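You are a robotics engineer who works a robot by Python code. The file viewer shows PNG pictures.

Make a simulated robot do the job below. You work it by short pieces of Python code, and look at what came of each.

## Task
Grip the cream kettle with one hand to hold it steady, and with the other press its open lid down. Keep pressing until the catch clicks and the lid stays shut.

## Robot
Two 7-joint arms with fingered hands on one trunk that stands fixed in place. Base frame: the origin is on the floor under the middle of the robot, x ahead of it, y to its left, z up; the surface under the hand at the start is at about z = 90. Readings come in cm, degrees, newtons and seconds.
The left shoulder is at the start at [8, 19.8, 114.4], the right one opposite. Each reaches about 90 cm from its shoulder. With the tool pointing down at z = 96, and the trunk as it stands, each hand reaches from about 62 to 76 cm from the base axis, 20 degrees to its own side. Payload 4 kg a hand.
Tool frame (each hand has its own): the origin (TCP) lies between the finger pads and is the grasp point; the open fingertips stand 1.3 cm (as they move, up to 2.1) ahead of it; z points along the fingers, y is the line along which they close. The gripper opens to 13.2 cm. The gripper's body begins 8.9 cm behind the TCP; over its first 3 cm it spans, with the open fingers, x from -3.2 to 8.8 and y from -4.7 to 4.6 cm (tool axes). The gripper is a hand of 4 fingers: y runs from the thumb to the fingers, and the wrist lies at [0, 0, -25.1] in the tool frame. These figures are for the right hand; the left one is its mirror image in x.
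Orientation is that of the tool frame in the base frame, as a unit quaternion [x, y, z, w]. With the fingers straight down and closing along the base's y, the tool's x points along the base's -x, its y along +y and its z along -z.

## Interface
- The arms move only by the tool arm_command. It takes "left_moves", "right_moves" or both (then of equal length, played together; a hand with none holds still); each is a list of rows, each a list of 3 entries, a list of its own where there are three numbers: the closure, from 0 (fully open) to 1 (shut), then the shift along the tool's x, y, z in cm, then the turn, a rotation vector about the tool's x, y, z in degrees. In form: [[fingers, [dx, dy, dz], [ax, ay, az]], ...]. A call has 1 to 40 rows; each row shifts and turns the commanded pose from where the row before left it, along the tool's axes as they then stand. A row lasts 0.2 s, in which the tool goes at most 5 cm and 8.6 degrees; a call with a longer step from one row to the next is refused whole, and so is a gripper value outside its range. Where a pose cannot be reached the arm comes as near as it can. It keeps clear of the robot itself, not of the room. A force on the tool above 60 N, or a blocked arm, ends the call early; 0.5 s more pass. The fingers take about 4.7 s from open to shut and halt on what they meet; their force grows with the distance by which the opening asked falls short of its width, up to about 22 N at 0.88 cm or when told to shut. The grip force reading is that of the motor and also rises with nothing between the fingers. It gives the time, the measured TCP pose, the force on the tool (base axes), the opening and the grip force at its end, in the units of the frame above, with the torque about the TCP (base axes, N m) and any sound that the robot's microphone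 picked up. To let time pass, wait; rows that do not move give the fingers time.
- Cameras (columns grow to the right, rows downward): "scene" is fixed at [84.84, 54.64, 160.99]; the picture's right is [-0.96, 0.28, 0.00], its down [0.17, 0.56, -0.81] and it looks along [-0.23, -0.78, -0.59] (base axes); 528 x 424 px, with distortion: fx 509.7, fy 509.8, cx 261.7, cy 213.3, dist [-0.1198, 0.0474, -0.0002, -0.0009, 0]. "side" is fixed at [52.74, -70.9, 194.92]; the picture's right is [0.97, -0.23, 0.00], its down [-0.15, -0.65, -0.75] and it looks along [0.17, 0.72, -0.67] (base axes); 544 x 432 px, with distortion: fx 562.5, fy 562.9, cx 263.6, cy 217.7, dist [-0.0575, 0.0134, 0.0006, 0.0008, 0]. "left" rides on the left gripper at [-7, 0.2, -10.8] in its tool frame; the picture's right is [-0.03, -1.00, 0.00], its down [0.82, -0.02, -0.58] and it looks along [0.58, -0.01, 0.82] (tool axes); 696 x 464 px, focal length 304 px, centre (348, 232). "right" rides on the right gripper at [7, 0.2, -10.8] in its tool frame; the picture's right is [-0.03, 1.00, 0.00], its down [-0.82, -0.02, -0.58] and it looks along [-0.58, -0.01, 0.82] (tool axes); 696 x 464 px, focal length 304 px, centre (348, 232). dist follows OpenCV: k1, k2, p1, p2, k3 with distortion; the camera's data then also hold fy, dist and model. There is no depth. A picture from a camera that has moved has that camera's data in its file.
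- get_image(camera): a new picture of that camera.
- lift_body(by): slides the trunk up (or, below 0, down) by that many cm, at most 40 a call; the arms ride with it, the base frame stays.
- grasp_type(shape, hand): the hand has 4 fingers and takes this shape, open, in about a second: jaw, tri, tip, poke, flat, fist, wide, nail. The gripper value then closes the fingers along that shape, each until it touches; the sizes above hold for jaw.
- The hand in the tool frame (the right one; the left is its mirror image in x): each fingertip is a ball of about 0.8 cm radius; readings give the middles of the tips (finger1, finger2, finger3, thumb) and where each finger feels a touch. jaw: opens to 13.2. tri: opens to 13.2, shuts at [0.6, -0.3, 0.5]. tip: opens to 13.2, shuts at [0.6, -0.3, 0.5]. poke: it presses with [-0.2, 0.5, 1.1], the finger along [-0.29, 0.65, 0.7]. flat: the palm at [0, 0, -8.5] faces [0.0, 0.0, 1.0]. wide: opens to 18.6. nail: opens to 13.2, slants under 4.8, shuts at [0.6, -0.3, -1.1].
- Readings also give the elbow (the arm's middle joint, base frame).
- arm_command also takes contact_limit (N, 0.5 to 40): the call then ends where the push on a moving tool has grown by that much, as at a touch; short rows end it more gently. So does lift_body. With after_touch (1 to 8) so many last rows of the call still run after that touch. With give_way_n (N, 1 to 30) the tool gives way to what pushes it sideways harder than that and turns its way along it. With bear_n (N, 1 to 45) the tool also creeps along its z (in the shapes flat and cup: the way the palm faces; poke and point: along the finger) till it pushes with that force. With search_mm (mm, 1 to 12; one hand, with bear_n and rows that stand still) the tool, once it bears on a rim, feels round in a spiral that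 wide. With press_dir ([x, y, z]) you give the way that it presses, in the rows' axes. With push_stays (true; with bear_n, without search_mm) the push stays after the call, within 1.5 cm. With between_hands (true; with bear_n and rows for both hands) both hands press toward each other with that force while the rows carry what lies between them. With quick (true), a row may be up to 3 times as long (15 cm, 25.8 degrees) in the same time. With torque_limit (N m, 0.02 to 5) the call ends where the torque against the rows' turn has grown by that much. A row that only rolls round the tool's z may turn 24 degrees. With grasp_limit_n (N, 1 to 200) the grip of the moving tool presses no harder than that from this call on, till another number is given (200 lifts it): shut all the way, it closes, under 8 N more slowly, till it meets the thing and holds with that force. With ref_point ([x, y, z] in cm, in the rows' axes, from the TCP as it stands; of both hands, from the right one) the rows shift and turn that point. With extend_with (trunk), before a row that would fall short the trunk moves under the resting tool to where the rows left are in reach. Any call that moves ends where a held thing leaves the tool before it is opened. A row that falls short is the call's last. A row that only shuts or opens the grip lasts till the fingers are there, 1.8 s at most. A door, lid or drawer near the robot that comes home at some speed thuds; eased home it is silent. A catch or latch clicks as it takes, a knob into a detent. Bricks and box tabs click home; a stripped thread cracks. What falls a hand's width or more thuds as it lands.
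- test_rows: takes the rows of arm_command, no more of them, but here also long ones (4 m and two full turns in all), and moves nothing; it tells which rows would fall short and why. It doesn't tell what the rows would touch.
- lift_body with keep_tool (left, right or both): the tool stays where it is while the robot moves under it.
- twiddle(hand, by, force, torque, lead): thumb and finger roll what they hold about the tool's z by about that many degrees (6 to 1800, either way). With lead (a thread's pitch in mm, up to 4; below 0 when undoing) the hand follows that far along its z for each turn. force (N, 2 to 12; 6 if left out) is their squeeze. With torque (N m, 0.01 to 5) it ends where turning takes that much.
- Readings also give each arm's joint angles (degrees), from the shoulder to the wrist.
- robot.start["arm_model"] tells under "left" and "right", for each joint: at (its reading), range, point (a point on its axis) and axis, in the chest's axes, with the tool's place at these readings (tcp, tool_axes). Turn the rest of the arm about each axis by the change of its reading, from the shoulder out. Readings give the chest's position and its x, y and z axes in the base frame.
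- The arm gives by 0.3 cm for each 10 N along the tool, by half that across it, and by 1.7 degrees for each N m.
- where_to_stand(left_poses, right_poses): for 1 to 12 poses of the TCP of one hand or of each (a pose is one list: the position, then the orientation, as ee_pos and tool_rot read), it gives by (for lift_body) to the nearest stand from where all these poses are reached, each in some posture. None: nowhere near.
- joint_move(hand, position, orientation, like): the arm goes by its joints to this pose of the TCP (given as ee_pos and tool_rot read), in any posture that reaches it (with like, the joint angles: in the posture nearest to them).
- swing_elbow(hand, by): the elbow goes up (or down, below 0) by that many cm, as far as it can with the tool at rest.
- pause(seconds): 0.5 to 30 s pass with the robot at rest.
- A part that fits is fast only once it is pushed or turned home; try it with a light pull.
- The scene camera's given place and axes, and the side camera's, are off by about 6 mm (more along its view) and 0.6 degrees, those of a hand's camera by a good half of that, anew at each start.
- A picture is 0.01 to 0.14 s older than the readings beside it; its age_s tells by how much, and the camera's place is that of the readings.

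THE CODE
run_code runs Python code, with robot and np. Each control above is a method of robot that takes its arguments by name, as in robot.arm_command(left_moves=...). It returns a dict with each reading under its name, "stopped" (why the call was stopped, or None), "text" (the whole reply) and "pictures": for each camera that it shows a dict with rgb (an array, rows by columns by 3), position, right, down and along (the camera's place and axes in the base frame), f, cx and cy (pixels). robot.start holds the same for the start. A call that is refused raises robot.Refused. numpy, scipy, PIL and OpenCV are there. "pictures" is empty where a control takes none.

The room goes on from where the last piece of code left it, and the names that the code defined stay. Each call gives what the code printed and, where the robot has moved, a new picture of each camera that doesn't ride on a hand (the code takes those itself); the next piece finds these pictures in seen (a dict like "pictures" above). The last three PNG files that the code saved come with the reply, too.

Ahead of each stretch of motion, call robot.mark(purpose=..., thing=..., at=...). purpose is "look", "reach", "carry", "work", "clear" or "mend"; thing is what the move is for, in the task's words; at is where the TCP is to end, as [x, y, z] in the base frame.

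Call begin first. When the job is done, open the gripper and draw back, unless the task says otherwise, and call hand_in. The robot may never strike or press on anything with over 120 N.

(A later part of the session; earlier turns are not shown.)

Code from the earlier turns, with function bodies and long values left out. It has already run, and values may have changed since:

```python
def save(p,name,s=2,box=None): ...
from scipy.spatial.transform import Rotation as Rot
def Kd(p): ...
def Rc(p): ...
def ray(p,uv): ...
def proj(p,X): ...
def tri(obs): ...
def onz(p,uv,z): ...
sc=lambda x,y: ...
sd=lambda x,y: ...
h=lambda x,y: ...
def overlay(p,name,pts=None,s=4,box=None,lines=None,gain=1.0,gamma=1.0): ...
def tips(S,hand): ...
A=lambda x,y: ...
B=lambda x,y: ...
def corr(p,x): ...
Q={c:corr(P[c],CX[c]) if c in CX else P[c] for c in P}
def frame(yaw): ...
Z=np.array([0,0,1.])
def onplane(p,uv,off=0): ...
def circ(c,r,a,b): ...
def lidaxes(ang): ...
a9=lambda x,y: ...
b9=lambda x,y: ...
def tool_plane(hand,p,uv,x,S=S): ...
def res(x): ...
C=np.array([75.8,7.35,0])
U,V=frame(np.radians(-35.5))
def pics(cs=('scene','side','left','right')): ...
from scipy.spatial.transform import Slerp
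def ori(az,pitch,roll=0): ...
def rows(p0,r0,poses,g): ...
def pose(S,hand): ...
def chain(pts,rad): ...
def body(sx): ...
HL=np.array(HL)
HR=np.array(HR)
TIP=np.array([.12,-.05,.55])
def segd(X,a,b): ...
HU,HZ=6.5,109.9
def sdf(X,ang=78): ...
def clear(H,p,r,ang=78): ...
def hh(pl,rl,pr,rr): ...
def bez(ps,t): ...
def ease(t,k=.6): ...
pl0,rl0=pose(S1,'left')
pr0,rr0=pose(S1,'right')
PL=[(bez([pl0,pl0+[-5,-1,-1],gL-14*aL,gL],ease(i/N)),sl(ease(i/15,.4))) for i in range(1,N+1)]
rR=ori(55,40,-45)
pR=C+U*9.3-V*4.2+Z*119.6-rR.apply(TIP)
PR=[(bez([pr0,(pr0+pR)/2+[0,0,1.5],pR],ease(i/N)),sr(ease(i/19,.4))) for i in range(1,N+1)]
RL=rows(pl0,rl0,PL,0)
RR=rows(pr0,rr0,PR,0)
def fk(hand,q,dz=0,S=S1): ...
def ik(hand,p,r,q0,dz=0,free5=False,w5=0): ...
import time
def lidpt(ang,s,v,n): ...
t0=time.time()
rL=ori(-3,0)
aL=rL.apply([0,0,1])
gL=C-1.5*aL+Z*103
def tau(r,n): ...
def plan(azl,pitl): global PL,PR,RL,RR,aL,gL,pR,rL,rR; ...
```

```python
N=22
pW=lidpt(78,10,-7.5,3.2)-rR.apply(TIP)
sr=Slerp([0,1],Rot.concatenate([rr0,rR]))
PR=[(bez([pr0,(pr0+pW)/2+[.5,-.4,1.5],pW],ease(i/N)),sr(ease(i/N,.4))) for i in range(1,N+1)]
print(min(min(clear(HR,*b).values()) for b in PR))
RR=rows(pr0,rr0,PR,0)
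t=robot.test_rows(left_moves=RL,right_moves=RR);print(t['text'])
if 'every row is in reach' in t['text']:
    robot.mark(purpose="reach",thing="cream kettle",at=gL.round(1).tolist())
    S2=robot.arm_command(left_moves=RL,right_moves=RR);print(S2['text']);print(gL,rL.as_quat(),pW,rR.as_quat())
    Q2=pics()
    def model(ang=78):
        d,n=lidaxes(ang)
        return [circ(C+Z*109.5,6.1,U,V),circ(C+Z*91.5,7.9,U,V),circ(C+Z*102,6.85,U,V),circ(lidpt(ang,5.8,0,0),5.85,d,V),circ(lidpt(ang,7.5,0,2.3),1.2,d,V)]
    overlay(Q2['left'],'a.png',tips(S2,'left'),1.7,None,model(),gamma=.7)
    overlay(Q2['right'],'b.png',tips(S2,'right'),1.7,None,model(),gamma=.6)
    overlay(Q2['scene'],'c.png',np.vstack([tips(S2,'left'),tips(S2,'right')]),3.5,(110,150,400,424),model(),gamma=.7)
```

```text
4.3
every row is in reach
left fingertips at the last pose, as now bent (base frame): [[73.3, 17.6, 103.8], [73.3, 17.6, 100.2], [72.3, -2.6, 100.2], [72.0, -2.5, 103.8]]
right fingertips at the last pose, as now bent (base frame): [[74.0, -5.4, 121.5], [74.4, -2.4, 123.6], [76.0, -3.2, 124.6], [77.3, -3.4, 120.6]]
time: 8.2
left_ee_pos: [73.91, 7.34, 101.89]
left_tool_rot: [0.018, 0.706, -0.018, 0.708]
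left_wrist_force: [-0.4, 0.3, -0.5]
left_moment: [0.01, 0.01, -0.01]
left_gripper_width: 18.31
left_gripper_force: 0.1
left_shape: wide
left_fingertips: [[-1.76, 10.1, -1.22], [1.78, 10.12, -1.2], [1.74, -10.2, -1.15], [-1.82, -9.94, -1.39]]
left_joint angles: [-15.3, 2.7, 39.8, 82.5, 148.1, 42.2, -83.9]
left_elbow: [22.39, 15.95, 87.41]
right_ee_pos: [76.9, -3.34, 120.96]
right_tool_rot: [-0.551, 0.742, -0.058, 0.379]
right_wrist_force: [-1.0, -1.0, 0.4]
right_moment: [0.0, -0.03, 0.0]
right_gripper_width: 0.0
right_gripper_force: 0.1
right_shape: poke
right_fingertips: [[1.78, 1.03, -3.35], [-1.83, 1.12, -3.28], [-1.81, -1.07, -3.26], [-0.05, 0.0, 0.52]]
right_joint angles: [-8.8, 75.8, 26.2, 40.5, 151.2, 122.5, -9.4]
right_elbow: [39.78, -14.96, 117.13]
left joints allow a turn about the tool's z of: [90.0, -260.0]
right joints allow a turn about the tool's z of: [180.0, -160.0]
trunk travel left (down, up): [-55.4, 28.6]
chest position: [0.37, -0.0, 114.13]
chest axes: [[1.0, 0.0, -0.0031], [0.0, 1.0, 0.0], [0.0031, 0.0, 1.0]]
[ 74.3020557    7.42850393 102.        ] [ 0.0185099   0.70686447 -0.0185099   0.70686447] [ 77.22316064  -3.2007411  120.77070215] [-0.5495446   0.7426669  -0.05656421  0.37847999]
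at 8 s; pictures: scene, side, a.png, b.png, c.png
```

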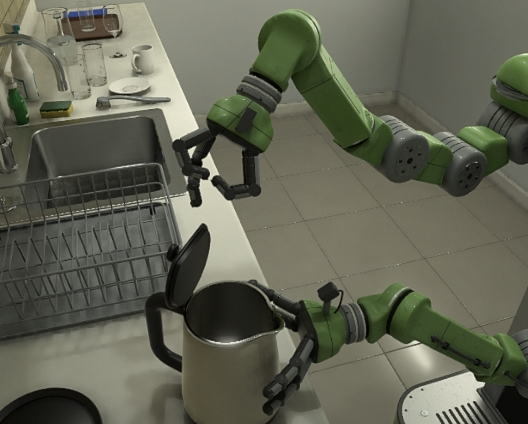

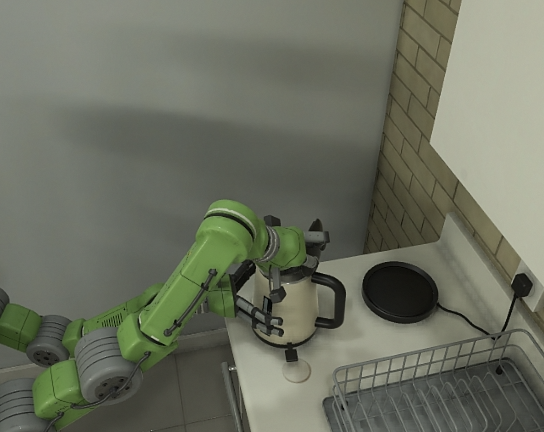

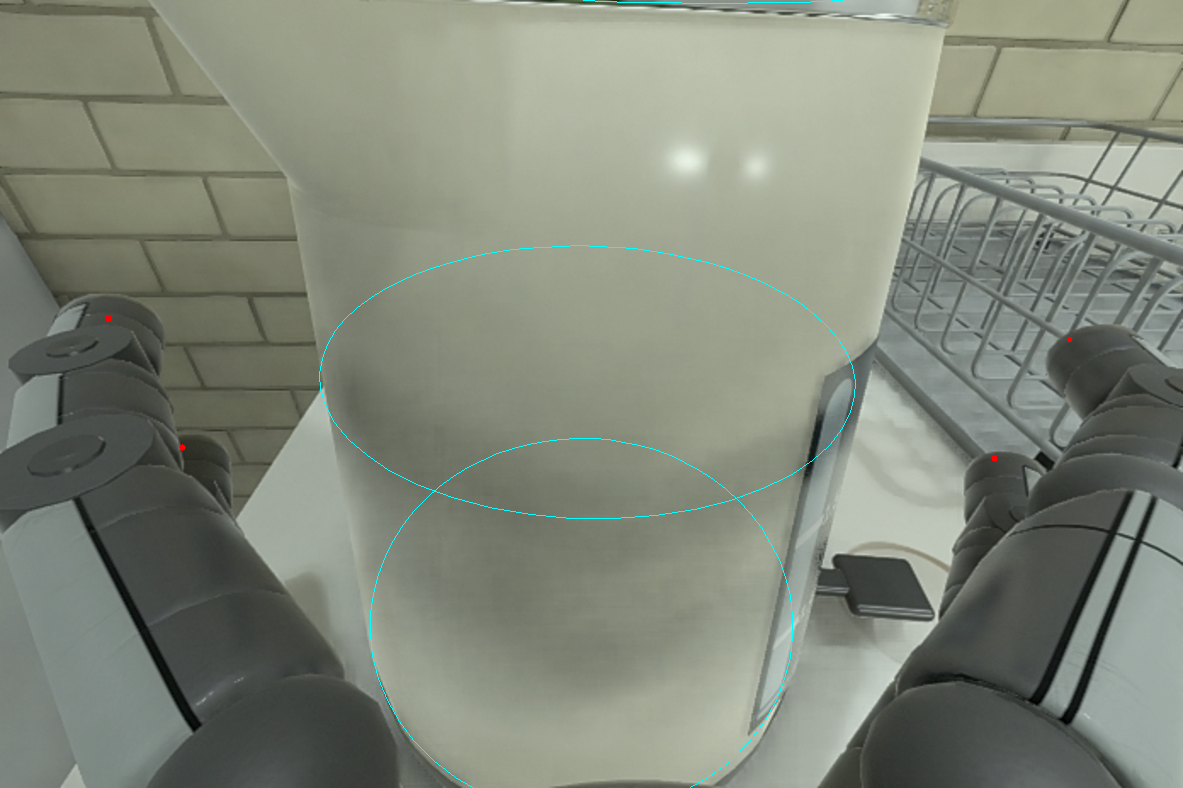

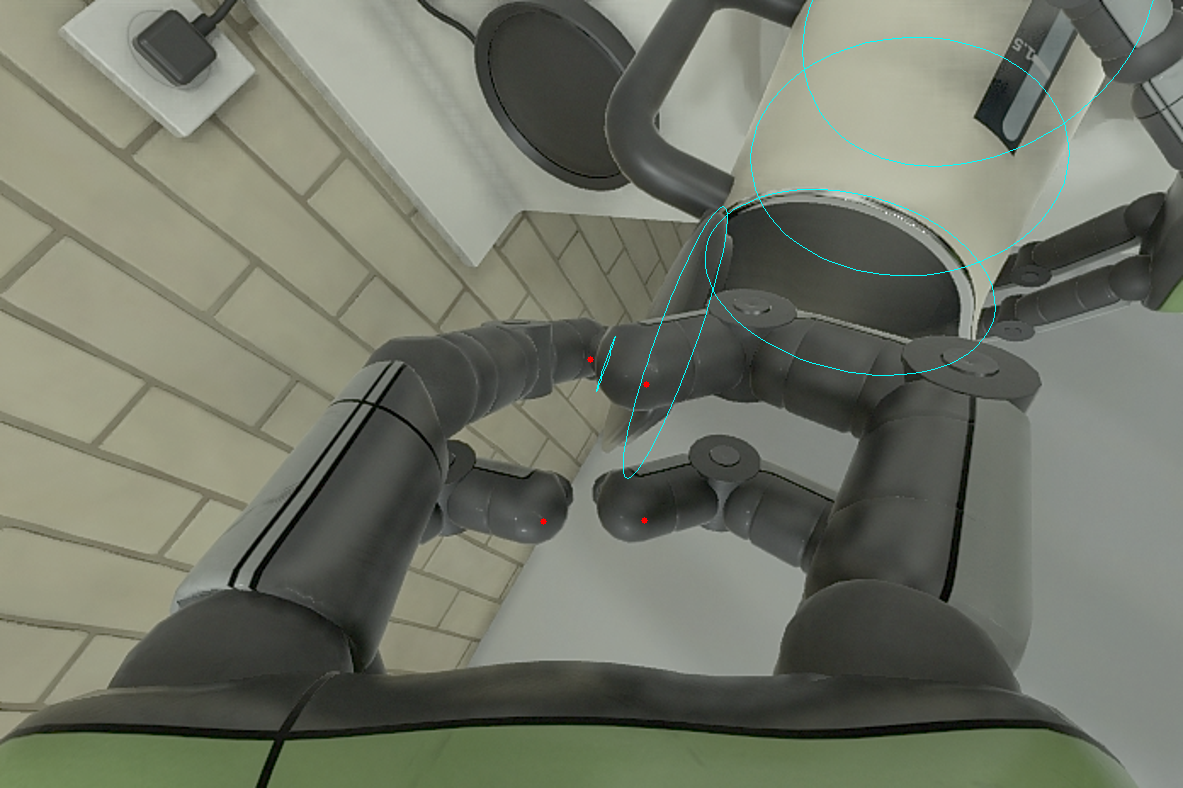

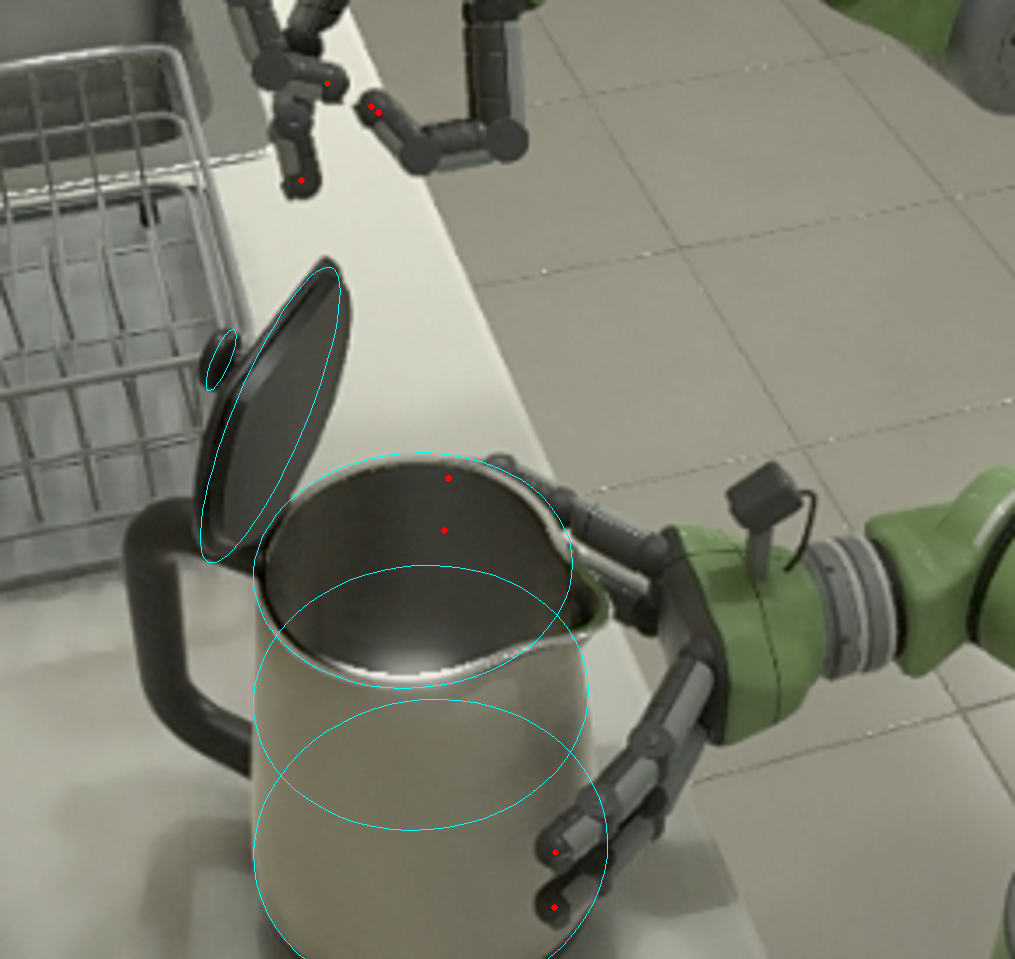

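```python
robot.mark(purpose="reach",thing="cream kettle",at=[74.5,7.3,101.9])
S3=robot.arm_command(left_moves=[[.06,[0,0,.25],[0,0,0]],[.12,[0,0,.25],[0,0,0]],[.18,[0,0,.1],[0,0,0]],[1,[0,0,0],[0,0,0]],[1,[0,0,0],[0,0,0]],[1,[0,0,0],[0,0,0]]],grasp_limit_n=18)
print(S3['text'])
Q3=pics()
overlay(Q3['left'],'a.png',tips(S3,'left'),1.7,None,model(),gamma=.7)
overlay(Q3['right'],'b.png',None,3.5,(320,20,640,300),None,gamma=.6)
overlay(Q3['scene'],'c.png',np.vstack([tips(S3,'left'),tips(S3,'right')]),3.5,(110,150,400,424),model(),gamma=.7);
```

```text
time: 11.6
left_ee_pos: [74.17, 7.41, 101.99]
left_tool_rot: [0.018, 0.704, -0.019, 0.71]
left_wrist_force: [-3.3, -0.6, 0.2]
left_mean force: [-2.39, 0.15, 0.25]
left_moment: [-0.03, -0.06, 0.04]
left_gripper_width: 12.55
left_gripper_force: 17.3
left_shape: wide
left_fingertips: [[-1.86, 7.07, 0.6], [1.79, 7.37, 0.59], [1.81, -6.97, 0.69], [-1.81, -6.64, 0.62]]
left_touch: [[-1.8, 6.51, 0.82], [1.91, 6.91, 0.55], [1.96, -6.43, 0.47], [-1.8, -6.12, 0.71]]
left_joint angles: [-15.1, 4.0, 39.3, 81.2, 148.2, 41.6, -83.6]
left_elbow: [22.88, 15.73, 87.42]
right_ee_pos: [76.9, -3.32, 121.0]
right_tool_rot: [-0.551, 0.742, -0.057, 0.378]
right_wrist_force: [-0.7, -0.2, -0.6]
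right_mean force: [-0.13, 0.47, 0.54]
right_moment: [-0.01, -0.05, 0.02]
right_gripper_width: 0.0
right_gripper_force: 0.1
right_shape: poke
right_fingertips: [[1.78, 1.03, -3.35], [-1.83, 1.12, -3.28], [-1.81, -1.07, -3.26], [-0.05, 0.0, 0.52]]
right_joint angles: [-8.7, 76.0, 26.0, 40.4, 151.4, 122.4, -9.4]
right_elbow: [39.78, -14.96, 117.13]
left joints allow a turn about the tool's z of: [90.0, -260.0]
trunk travel left (down, up): [-55.4, 28.6]
chest position: [0.32, -0.02, 114.13]
chest axes: [[1.0, 0.0, -0.0027], [0.0, 1.0, 0.0001], [0.0027, -0.0001, 1.0]]
at 12 s; pictures: scene, side, a.png, b.png, c.png
```

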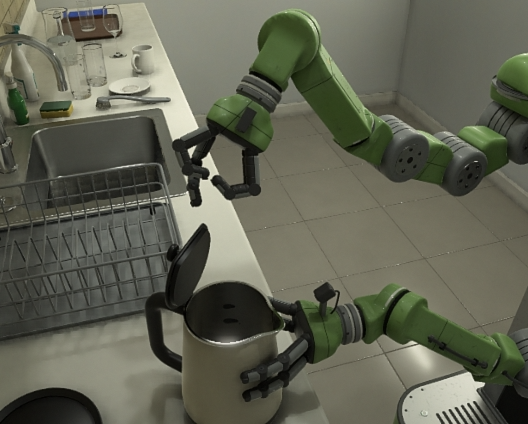

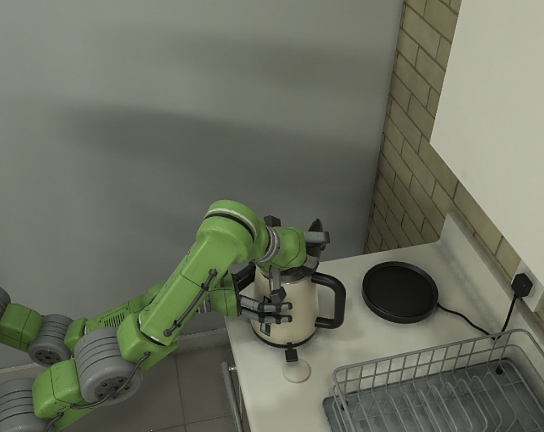

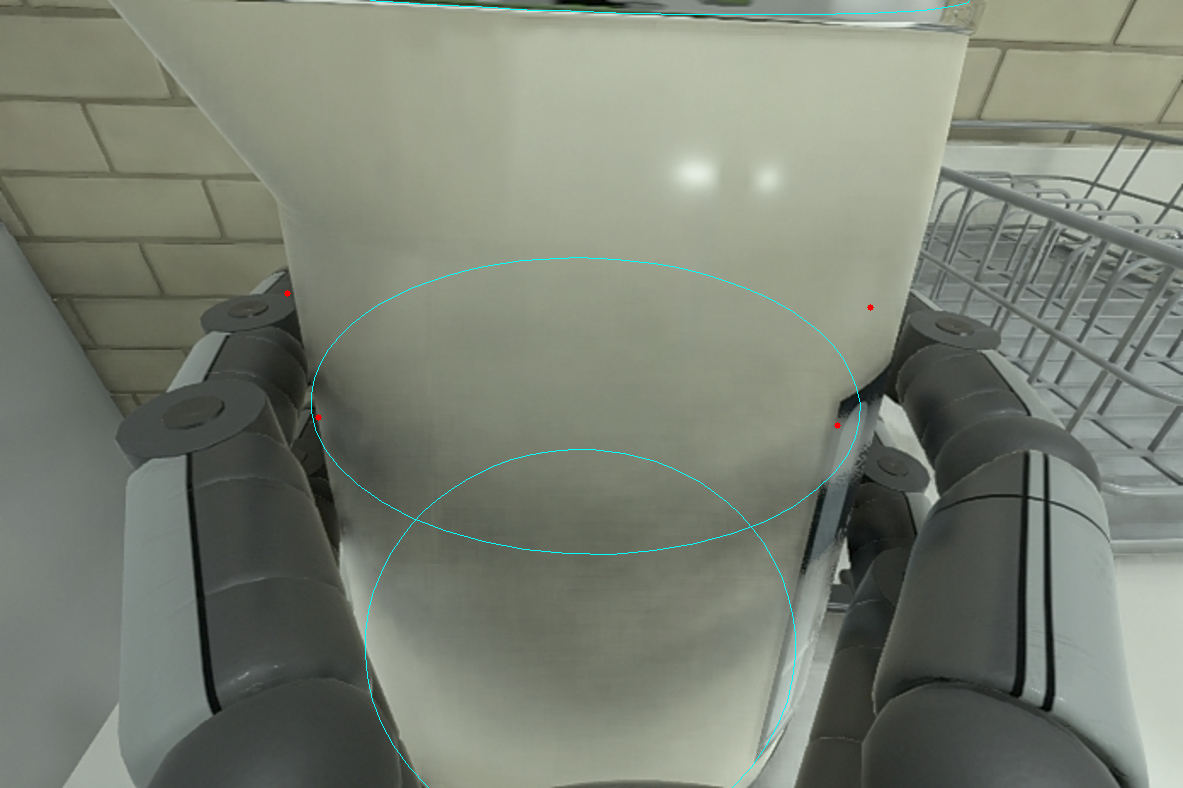

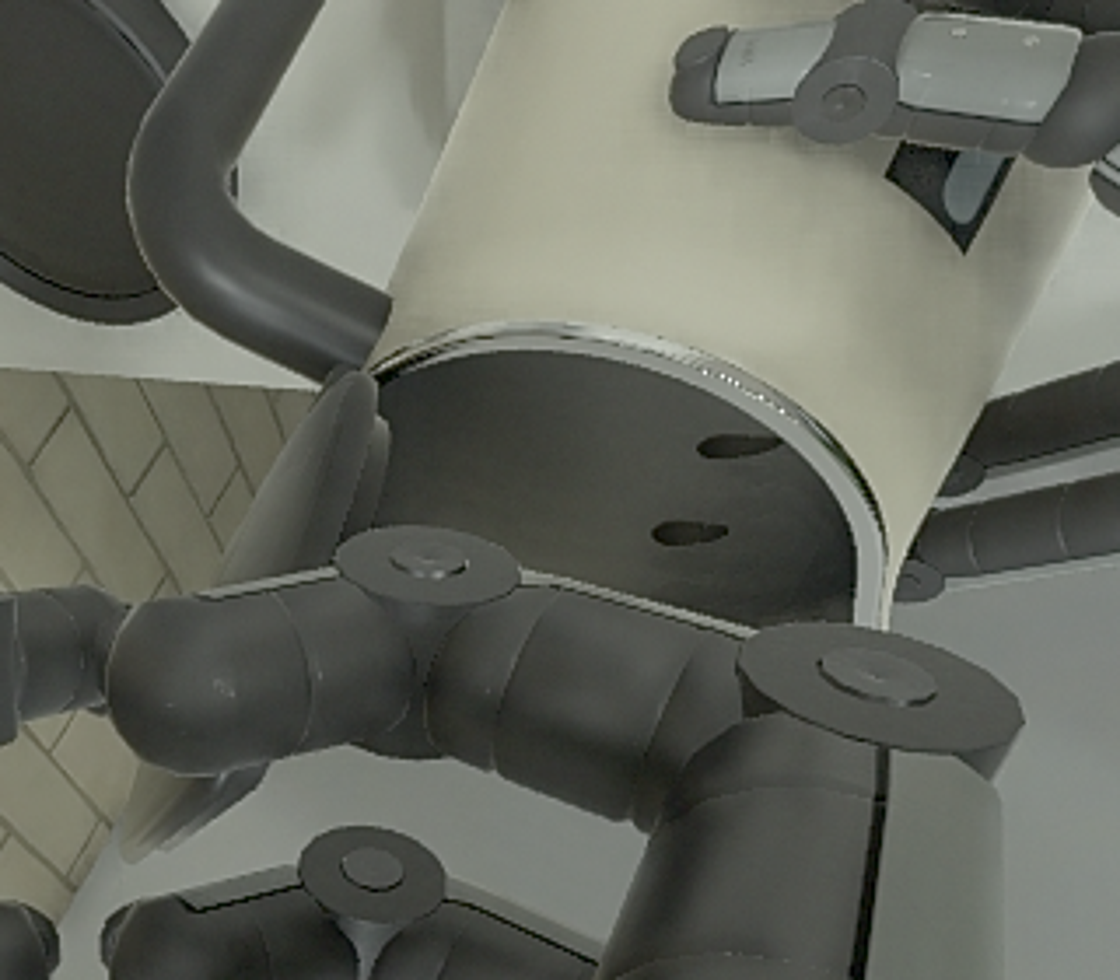

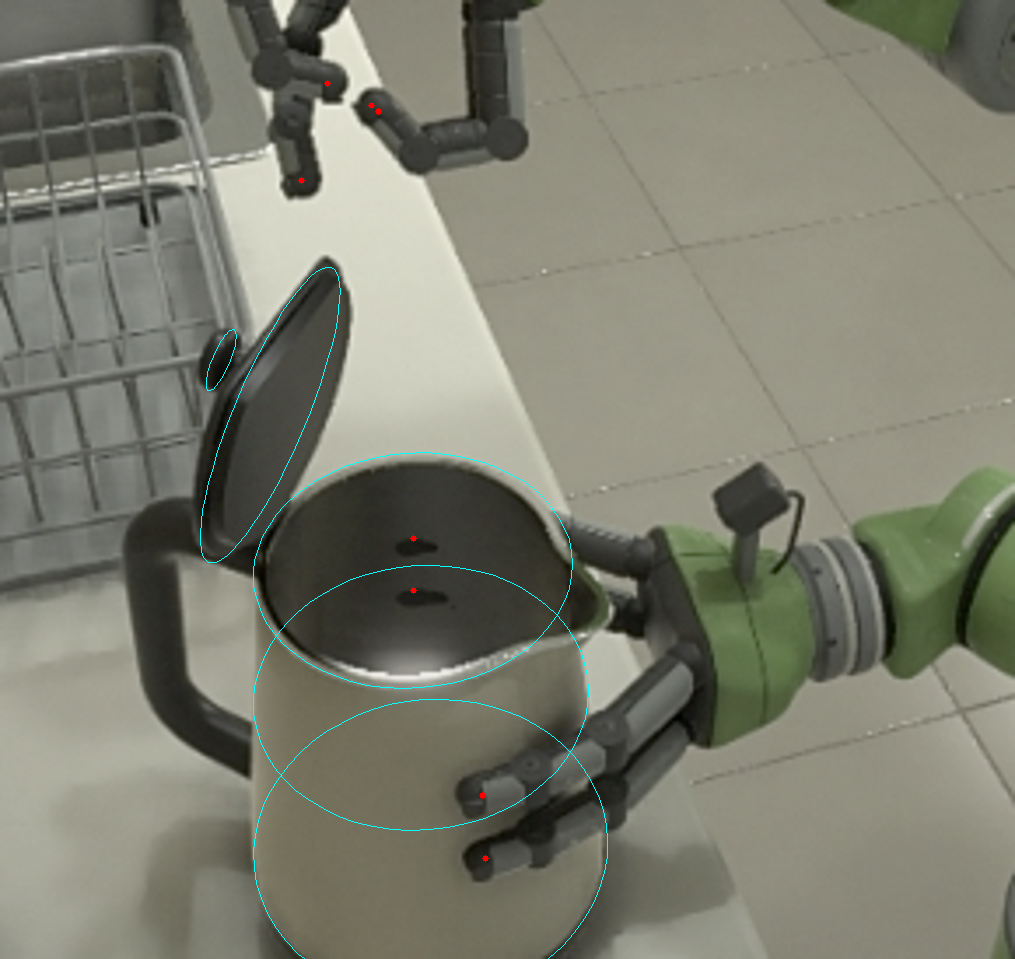

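```python
cc=lambda x,y:(110+(x+.5)/3.5-.5,150+(y+.5)/3.5-.5)
for nm,uv,x in [('tip2',(372,106),-1.8),('j3',(417,153),-2.3),('j2',(507,137),-2.3),('f3 j3',(272,69),-2.5),('f3 tip',(330,80),-1.8)]:
    print(nm,tool_plane('right',Q3['scene'],cc(*uv),x,S3))
hb=lambda x,y:h(x+11,y+14)
for nm,uv,x in [('tip1',(636,367),1.8),('j3',(752,307),2.7),('j2',(970,362),2.9),('f2 j3',(725,456),-.9),('f2 tip',(632,508),-1.8)]:
    print(nm,tool_plane('right',Q2['right'],hb(*uv),x,S2))
```

```text
tip2 [-1.8   0.84 -3.35]
j3 [-2.3   3.16 -2.66]
j2 [-2.3   5.84 -4.89]
f3 j3 [-2.5  -3.12 -2.68]
f3 tip [-1.8  -1.03 -3.4 ]
tip1 [ 1.8   1.06 -3.28]
j3 [ 2.7   3.06 -2.84]
j2 [ 2.9   5.41 -4.96]
f2 j3 [-0.9   3.1  -2.75]
f2 tip [-1.8   1.09 -3.36]
at 12 s; pictures: none, as the robot has not moved
```

```python
HR=body(1)
for x,s_ in((1.8,1),(-1.8,1),(-1.8,-1)): HR+=chain([(x,3.4*s_,-8.7),(x,5.7*s_,-4.9),(x,3.1*s_,-2.7),(x,1*s_,-3.3)],[1.3,1.15,1.0,.85])
HR+=chain([(1.8,-3.4,-8.7),(1.8,-3.5,-4.3),(.8,-1.45,-1.0)],[1.3,1.2,1.0])
HR=np.array(HR);TIP=np.array([0,0,.52]);HU=6.3
pr3,rr3=pose(S3,'right');rE=ori(48,62,-60);s2=Slerp([0,1],Rot.concatenate([rR,rE]))
t0=pr3+rr3.apply(TIP)
sS,vS,nS=9.0,-2.9,1.35
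arc=[];angs=[]
for i in range(1,9):
    arc.append((bez([t0,lidpt(78,9.9,-4.5,3.4),lidpt(78,9.4,-3.0,2.9),lidpt(78,9.2,vS,nS)],i/8)-rR.apply(TIP),rR));angs.append(78)
M=14;AE=12
for i in range(1,M+1):
    a=78+(AE-78)*i/M;r_=s2(ease(i/M,.5))
    arc.append((lidpt(a,9.2+(sS-9.2)*i/M,vS,nS)-r_.apply(TIP),r_));angs.append(a)
for b,a in zip(arc,angs): print(round(a),b[0].round(1),clear(HR,*b,a))
RA=rows(pr3,rr3,arc,0)
print(robot.test_rows(right_moves=RA+rows(*arc[-1],[(arc[-1][0]-Z*3,rE)],0))['text'])
```

```text
78 [ 77.6  -2.5 120.9] {'body': 10.9, 'spout': 15.8, 'handle': 14.0, 'lid': 3.4, 'knob': 6.9, 'counter': 29.1}
78 [ 78.2  -1.7 120.7] {'body': 10.4, 'spout': 15.2, 'handle': 13.4, 'lid': 2.6, 'knob': 6.0, 'counter': 29.0}
78 [ 78.6  -1.  120.5] {'body': 10.0, 'spout': 14.7, 'handle': 12.8, 'lid': 1.9, 'knob': 5.2, 'counter': 28.8}
78 [ 78.9  -0.3 120.3] {'body': 9.6, 'spout': 14.2, 'handle': 12.3, 'lid': 1.4, 'knob': 4.5, 'counter': 28.6}
78 [ 79.    0.2 120.1] {'body': 9.3, 'spout': 13.7, 'handle': 11.9, 'lid': 1.0, 'knob': 4.0, 'counter': 28.4}
78 [ 79.    0.7 119.9] {'body': 9.0, 'spout': 13.2, 'handle': 11.6, 'lid': 0.8, 'knob': 3.5, 'counter': 28.2}
78 [ 78.8   1.1 119.7] {'body': 8.7, 'spout': 12.8, 'handle': 11.4, 'lid': 0.9, 'knob': 3.2, 'counter': 28.0}
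78 [ 78.4   1.5 119.5] {'body': 8.5, 'spout': 12.4, 'handle': 11.3, 'lid': 1.0, 'knob': 3.0, 'counter': 27.8}
73 [ 77.8   1.9 119.5] {'body': 8.4, 'spout': 12.2, 'handle': 11.2, 'lid': 1.1, 'knob': 2.9, 'counter': 27.8}
69 [ 77.2   2.4 119.3] {'body': 8.3, 'spout': 11.9, 'handle': 11.1, 'lid': 1.2, 'knob': 2.8, 'counter': 27.7}
64 [ 76.6   2.8 119.1] {'body': 8.2, 'spout': 11.6, 'handle': 10.9, 'lid': 1.3, 'knob': 2.6, 'counter': 27.5}
59 [ 76.1   3.2 118.8] {'body': 8.0, 'spout': 11.3, 'handle': 10.8, 'lid': 1.5, 'knob': 2.5, 'counter': 27.3}
54 [ 75.5   3.6 118.5] {'body': 7.8, 'spout': 10.9, 'handle': 10.6, 'lid': 1.6, 'knob': 2.4, 'counter': 27.1}
50 [ 75.    4.  118.1] {'body': 7.5, 'spout': 10.4, 'handle': 10.4, 'lid': 1.8, 'knob': 2.2, 'counter': 26.8}
45 [ 74.5   4.3 117.7] {'body': 7.2, 'spout': 9.9, 'handle': 10.1, 'lid': 1.9, 'knob': 2.1, 'counter': 26.5}
40 [ 74.1   4.7 117.2] {'body': 6.9, 'spout': 9.5, 'handle': 9.9, 'lid': 1.9, 'knob': 1.9, 'counter': 26.2}
36 [ 73.7   5.  116.7] {'body': 6.5, 'spout': 9.0, 'handle': 9.6, 'lid': 2.0, 'knob': 1.7, 'counter': 25.8}
31 [ 73.3   5.3 116.1] {'body': 6.1, 'spout': 8.5, 'handle': 9.3, 'lid': 2.0, 'knob': 1.6, 'counter': 25.3}
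26 [ 72.9   5.5 115.5] {'body': 5.6, 'spout': 8.0, 'handle': 9.0, 'lid': 2.0, 'knob': 1.4, 'counter': 24.8}
21 [ 72.6   5.7 114.9] {'body': 5.1, 'spout': 7.5, 'handle': 8.7, 'lid': 2.0, 'knob': 1.3, 'counter': 24.3}
17 [ 72.4   5.9 114.2] {'body': 4.6, 'spout': 7.0, 'handle': 8.4, 'lid': 1.9, 'knob': 1.1, 'counter': 23.7}
12 [ 72.1   6.1 113.6] {'body': 4.0, 'spout': 6.5, 'handle': 8.0, 'lid': 1.8, 'knob': 1.0, 'counter': 23.1}
every row is in reach
right fingertips at the last pose, as now bent (base frame): [[70.8, 3.1, 112.5], [69.6, 6.4, 113.4], [71.5, 6.9, 114.3], [72.4, 6.3, 110.1]]
at 12 s; pictures: scene, side
```

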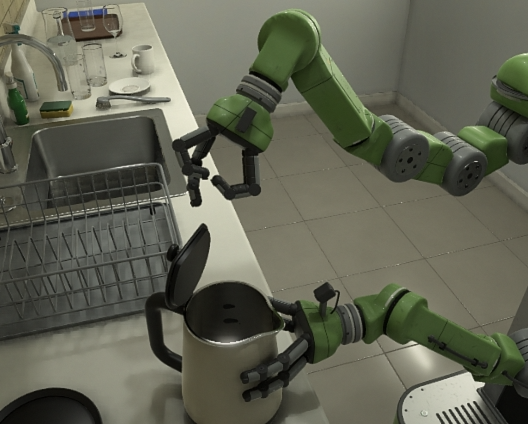

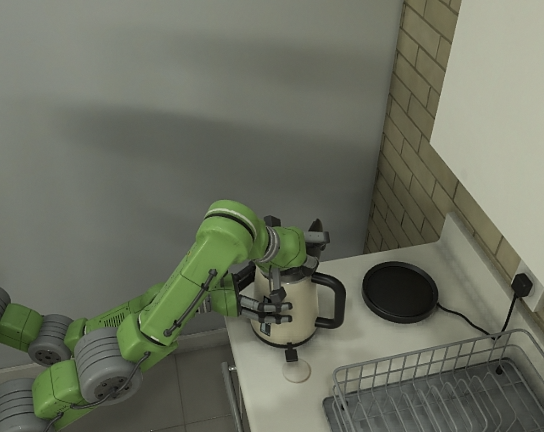

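```python
robot.mark(purpose="work",thing="kettle lid",at=arc[-1][0].round(1).tolist())
S4=robot.arm_command(right_moves=RA,contact_limit=12)
print(S4['text'])
Q4=pics()
overlay(Q4['left'],'a.png',None,1.5,None,None,gamma=.7)
overlay(Q4['right'],'b.png',None,1.7,None,None,gamma=.6)
overlay(Q4['scene'],'c.png',tips(S4,'right'),6,(140,210,330,380),None,gamma=.6);
```

```text
time: 18.8
left_ee_pos: [74.19, 7.42, 101.99]
left_tool_rot: [0.017, 0.705, -0.018, 0.709]
left_wrist_force: [-3.7, -1.2, 0.6]
left_moment: [-0.05, -0.04, 0.09]
left_gripper_width: 12.43
left_gripper_force: 18.4
left_shape: wide
left_fingertips: [[-1.86, 7.07, 0.6], [1.79, 7.37, 0.59], [1.84, -6.95, 0.62], [-1.81, -6.64, 0.62]]
left_touch: [[-1.76, 6.55, 0.76], [1.87, 6.88, 0.63], [1.92, -6.44, 0.53], [-1.81, -6.13, 0.74]]
left_joint angles: [-15.1, 4.0, 39.4, 81.2, 148.1, 41.7, -83.5]
left_elbow: [22.88, 15.73, 87.42]
right_ee_pos: [72.14, 6.13, 113.57]
right_tool_rot: [0.782, -0.572, 0.025, -0.245]
right_wrist_force: [0.4, -0.3, -0.9]
right_moment: [-0.04, -0.05, 0.01]
right_gripper_width: 0.0
right_gripper_force: 0.0
right_shape: poke
right_fingertips: [[1.78, 1.03, -3.35], [-1.83, 1.12, -3.28], [-1.81, -1.07, -3.26], [-0.05, 0.0, 0.52]]
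right_joint angles: [-17.0, 83.9, 20.7, 23.1, 148.6, 128.2, -40.4]
right_elbow: [38.57, -10.55, 120.09]
right joints allow a turn about the tool's z of: [210.0, -130.0]
trunk travel left (down, up): [-55.4, 28.6]
chest position: [0.33, 0.01, 114.13]
chest axes: [[1.0, 0.0, -0.0028], [0.0, 1.0, -0.0001], [0.0028, 0.0001, 1.0]]
heard: click
at 19 s; pictures: scene, side, a.png, b.png, c.png
```

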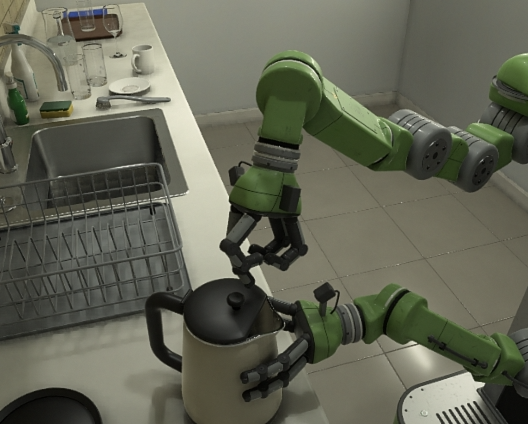

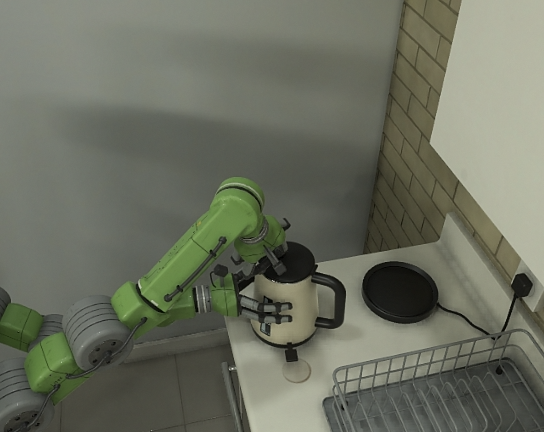

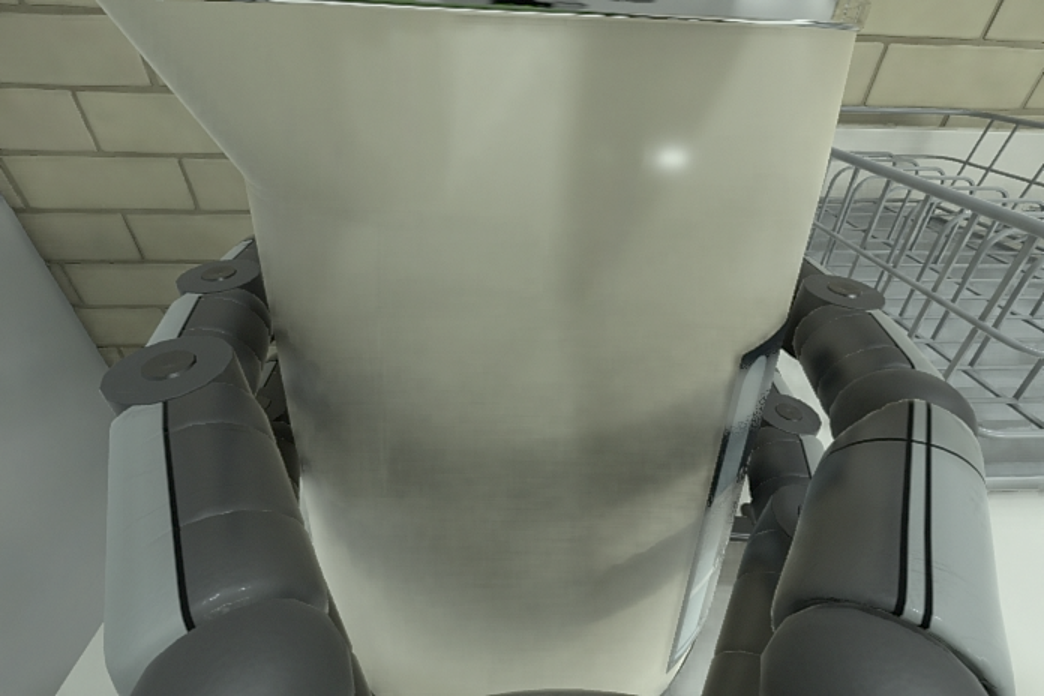

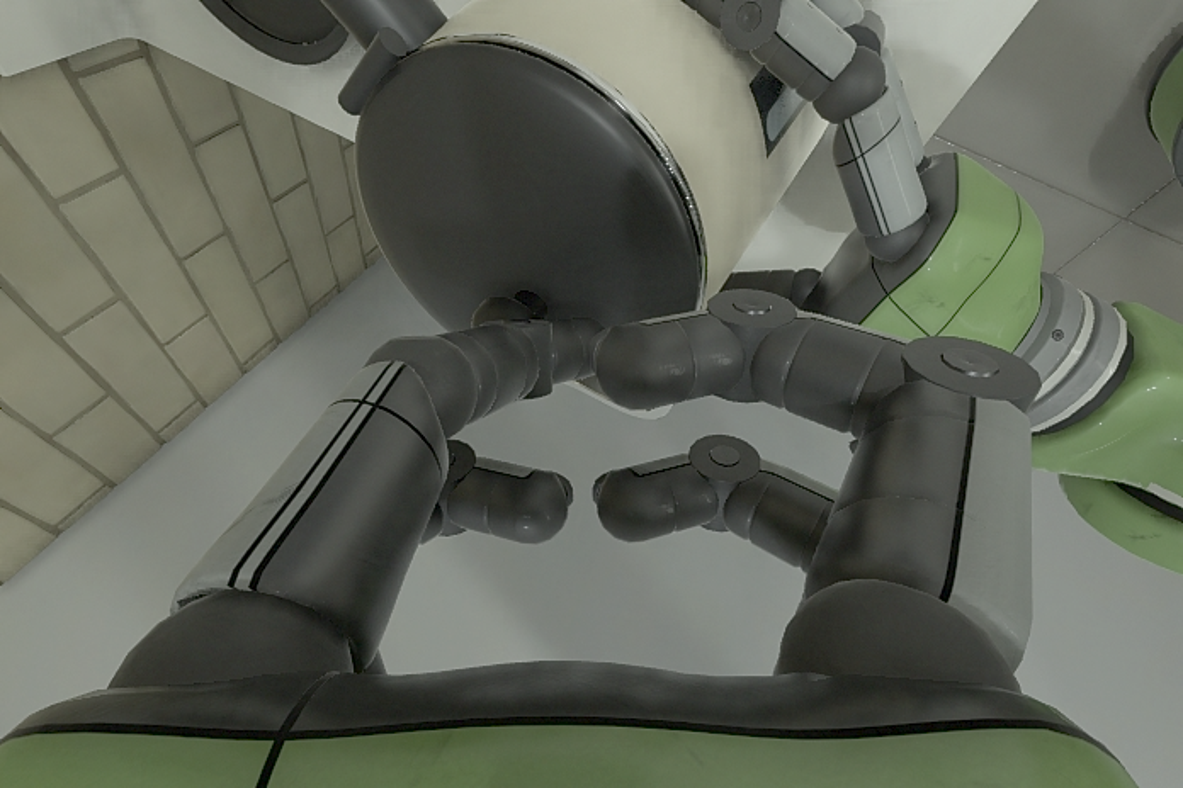

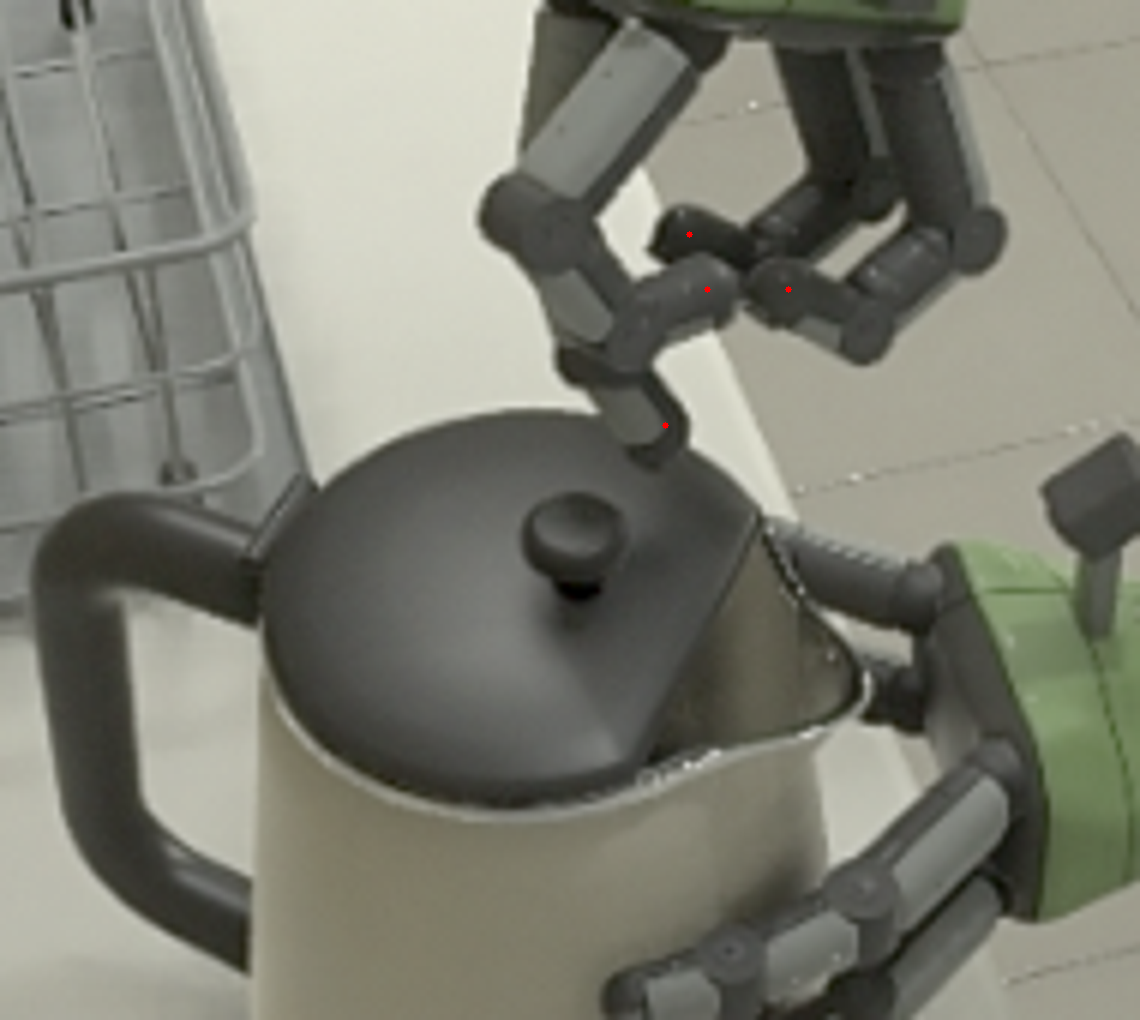

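```python
c6=lambda x,y:(140+(x+.5)/6-.5,210+(y+.5)/6-.5)
print('knob',onplane(Q4['scene'],c6(574,535)), 'open:',onplane(Q['scene'],sc(250,208)))
print('hinge',tri([(Q4['scene'],c6(278,520)),(Q4['right'],hb(368,72))]),onplane(Q4['scene'],c6(278,520)),onplane(Q4['right'],hb(368,72)))
print('stem',tri([(Q4['scene'],c6(578,590)),(Q4['right'],hb(531,303))]))
overlay(Q4['right'],'b.png',None,5,(200,0,440,200),None,gamma=.55)
overlay(Q4['side'],'a.png',None,9,(235,215,355,320),None,gamma=.55);
```

```text
knob (-1.2, 112.09) open: (7.26, 117.82)
hinge (array([ 80.64,   3.72, 109.95]), [0.13, 0.13]) (6.1, 110.15) (5.97, 109.75)
stem (array([ 74.75,   8.34, 110.64]), [0.11, 0.11])
at 19 s; pictures: b.png, a.png
```

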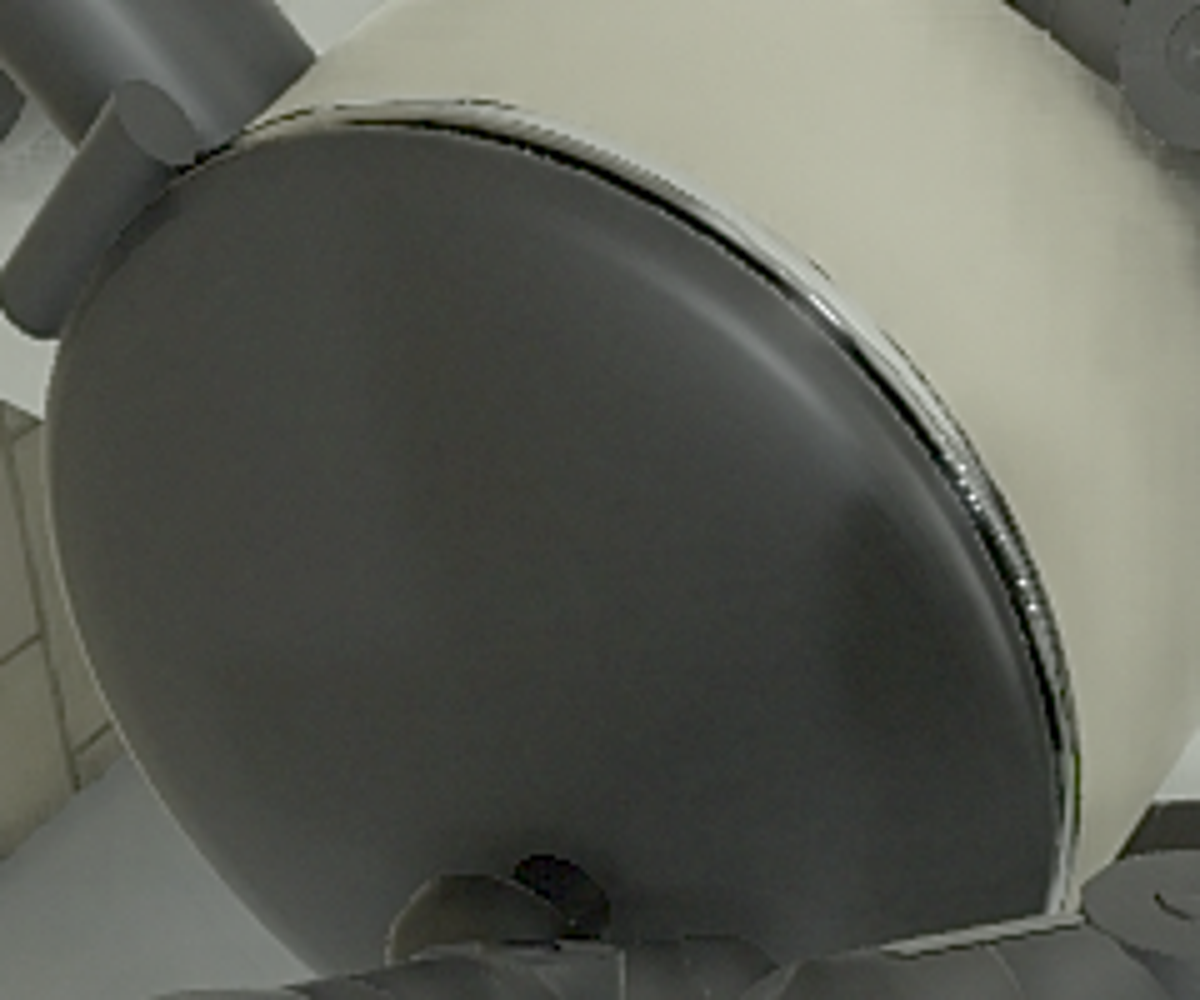

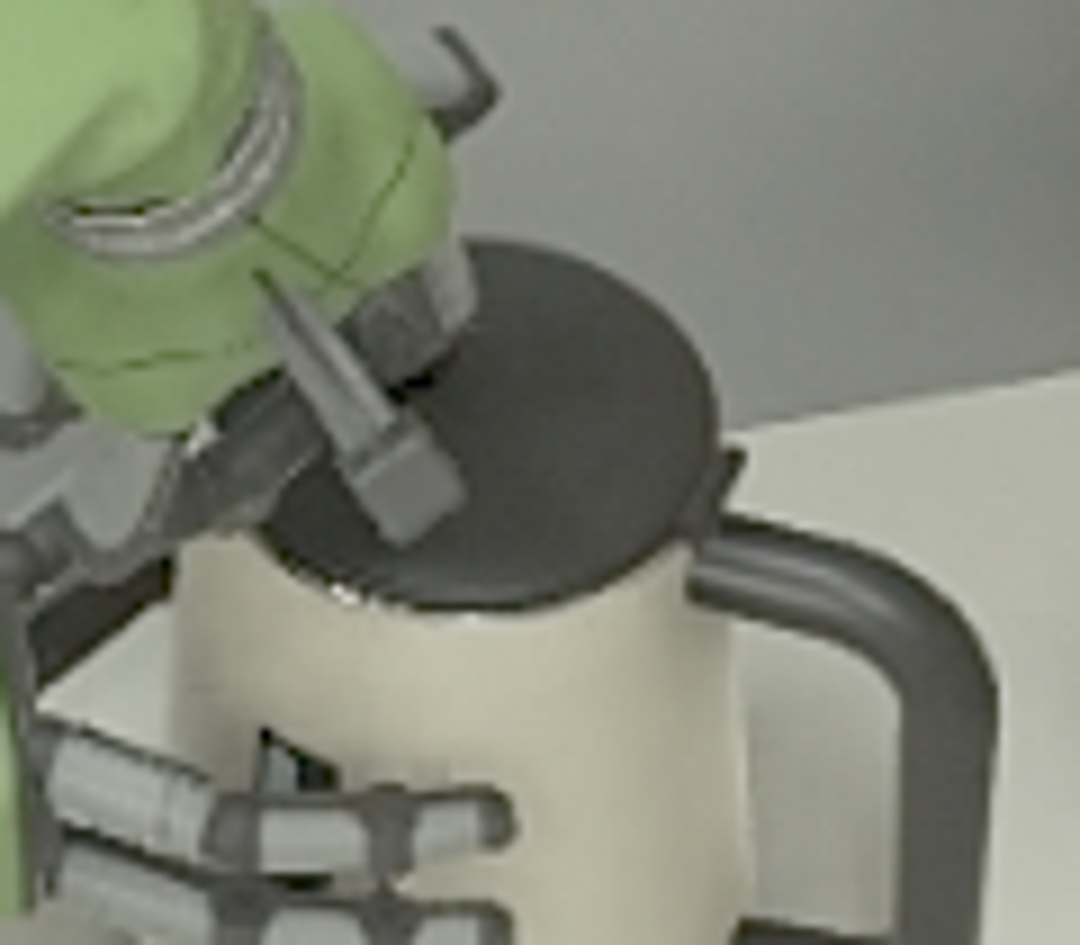

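```python
p4,r4=pose(S4,'right')
ds=np.cumsum([.5,.5,.45,.3]+[.15]*7)
ps=[(p4-Z*d+U*.08*min(d,2),r4) for d in ds]
robot.mark(purpose="work",thing="kettle lid",at=(p4-Z*2.2).round(1).tolist())
S5=robot.arm_command(right_moves=rows(p4,r4,ps,0),contact_limit=6)
print(S5['text'])
Q5=pics(('scene','right'))
overlay(Q5['right'],'b.png',None,1.7,None,None,gamma=.6)
overlay(Q5['scene'],'c.png',None,6,(140,210,330,380),None,gamma=.6);
```

```text
time: 21.0
left_ee_pos: [74.19, 7.42, 101.99]
left_tool_rot: [0.019, 0.704, -0.02, 0.71]
left_wrist_force: [-3.1, -0.6, -0.6]
left_moment: [-0.04, 0.02, 0.1]
left_gripper_width: 12.44
left_gripper_force: 17.8
left_shape: wide
left_fingertips: [[-1.86, 7.07, 0.6], [1.84, 7.36, 0.37], [1.84, -6.95, 0.62], [-1.81, -6.64, 0.62]]
left_touch: [[-1.82, 6.65, 0.72], [1.94, 6.92, 0.58], [1.92, -6.42, 0.49], [-1.81, -6.11, 0.72]]
left_joint angles: [-15.1, 4.1, 39.3, 81.1, 148.2, 41.7, -83.5]
left_elbow: [22.88, 15.73, 87.42]
right_ee_pos: [72.39, 5.99, 111.82]
right_tool_rot: [0.783, -0.571, 0.027, -0.246]
right_wrist_force: [-0.4, 0.8, 2.3]
right_moment: [-0.01, -0.01, -0.03]
right_gripper_width: 0.0
right_gripper_force: 0.0
right_shape: poke
right_fingertips: [[1.78, 1.03, -3.35], [-1.83, 1.12, -3.28], [-1.81, -1.07, -3.26], [-0.05, 0.0, 0.52]]
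right_touch: [-, -, -, [0.07, 0.0, 1.62]]
right_joint angles: [-16.7, 79.3, 23.2, 25.6, 148.7, 128.5, -40.7]
right_elbow: [38.53, -10.32, 118.36]
right joints allow a turn about the tool's z of: [210.0, -130.0]
trunk travel left (down, up): [-55.0, 29.0]
chest position: [0.23, 0.1, 114.01]
chest axes: [[1.0, 0.0, -0.0024], [0.0, 1.0, -0.0001], [0.0024, 0.0001, 1.0]]
stopped in row 9 (right hand): the force on the tool changed by as much as was asked; the commanded pose now lies on the row's line, as far along as the tool got
at 21 s; pictures: scene, side, b.png, c.png
```

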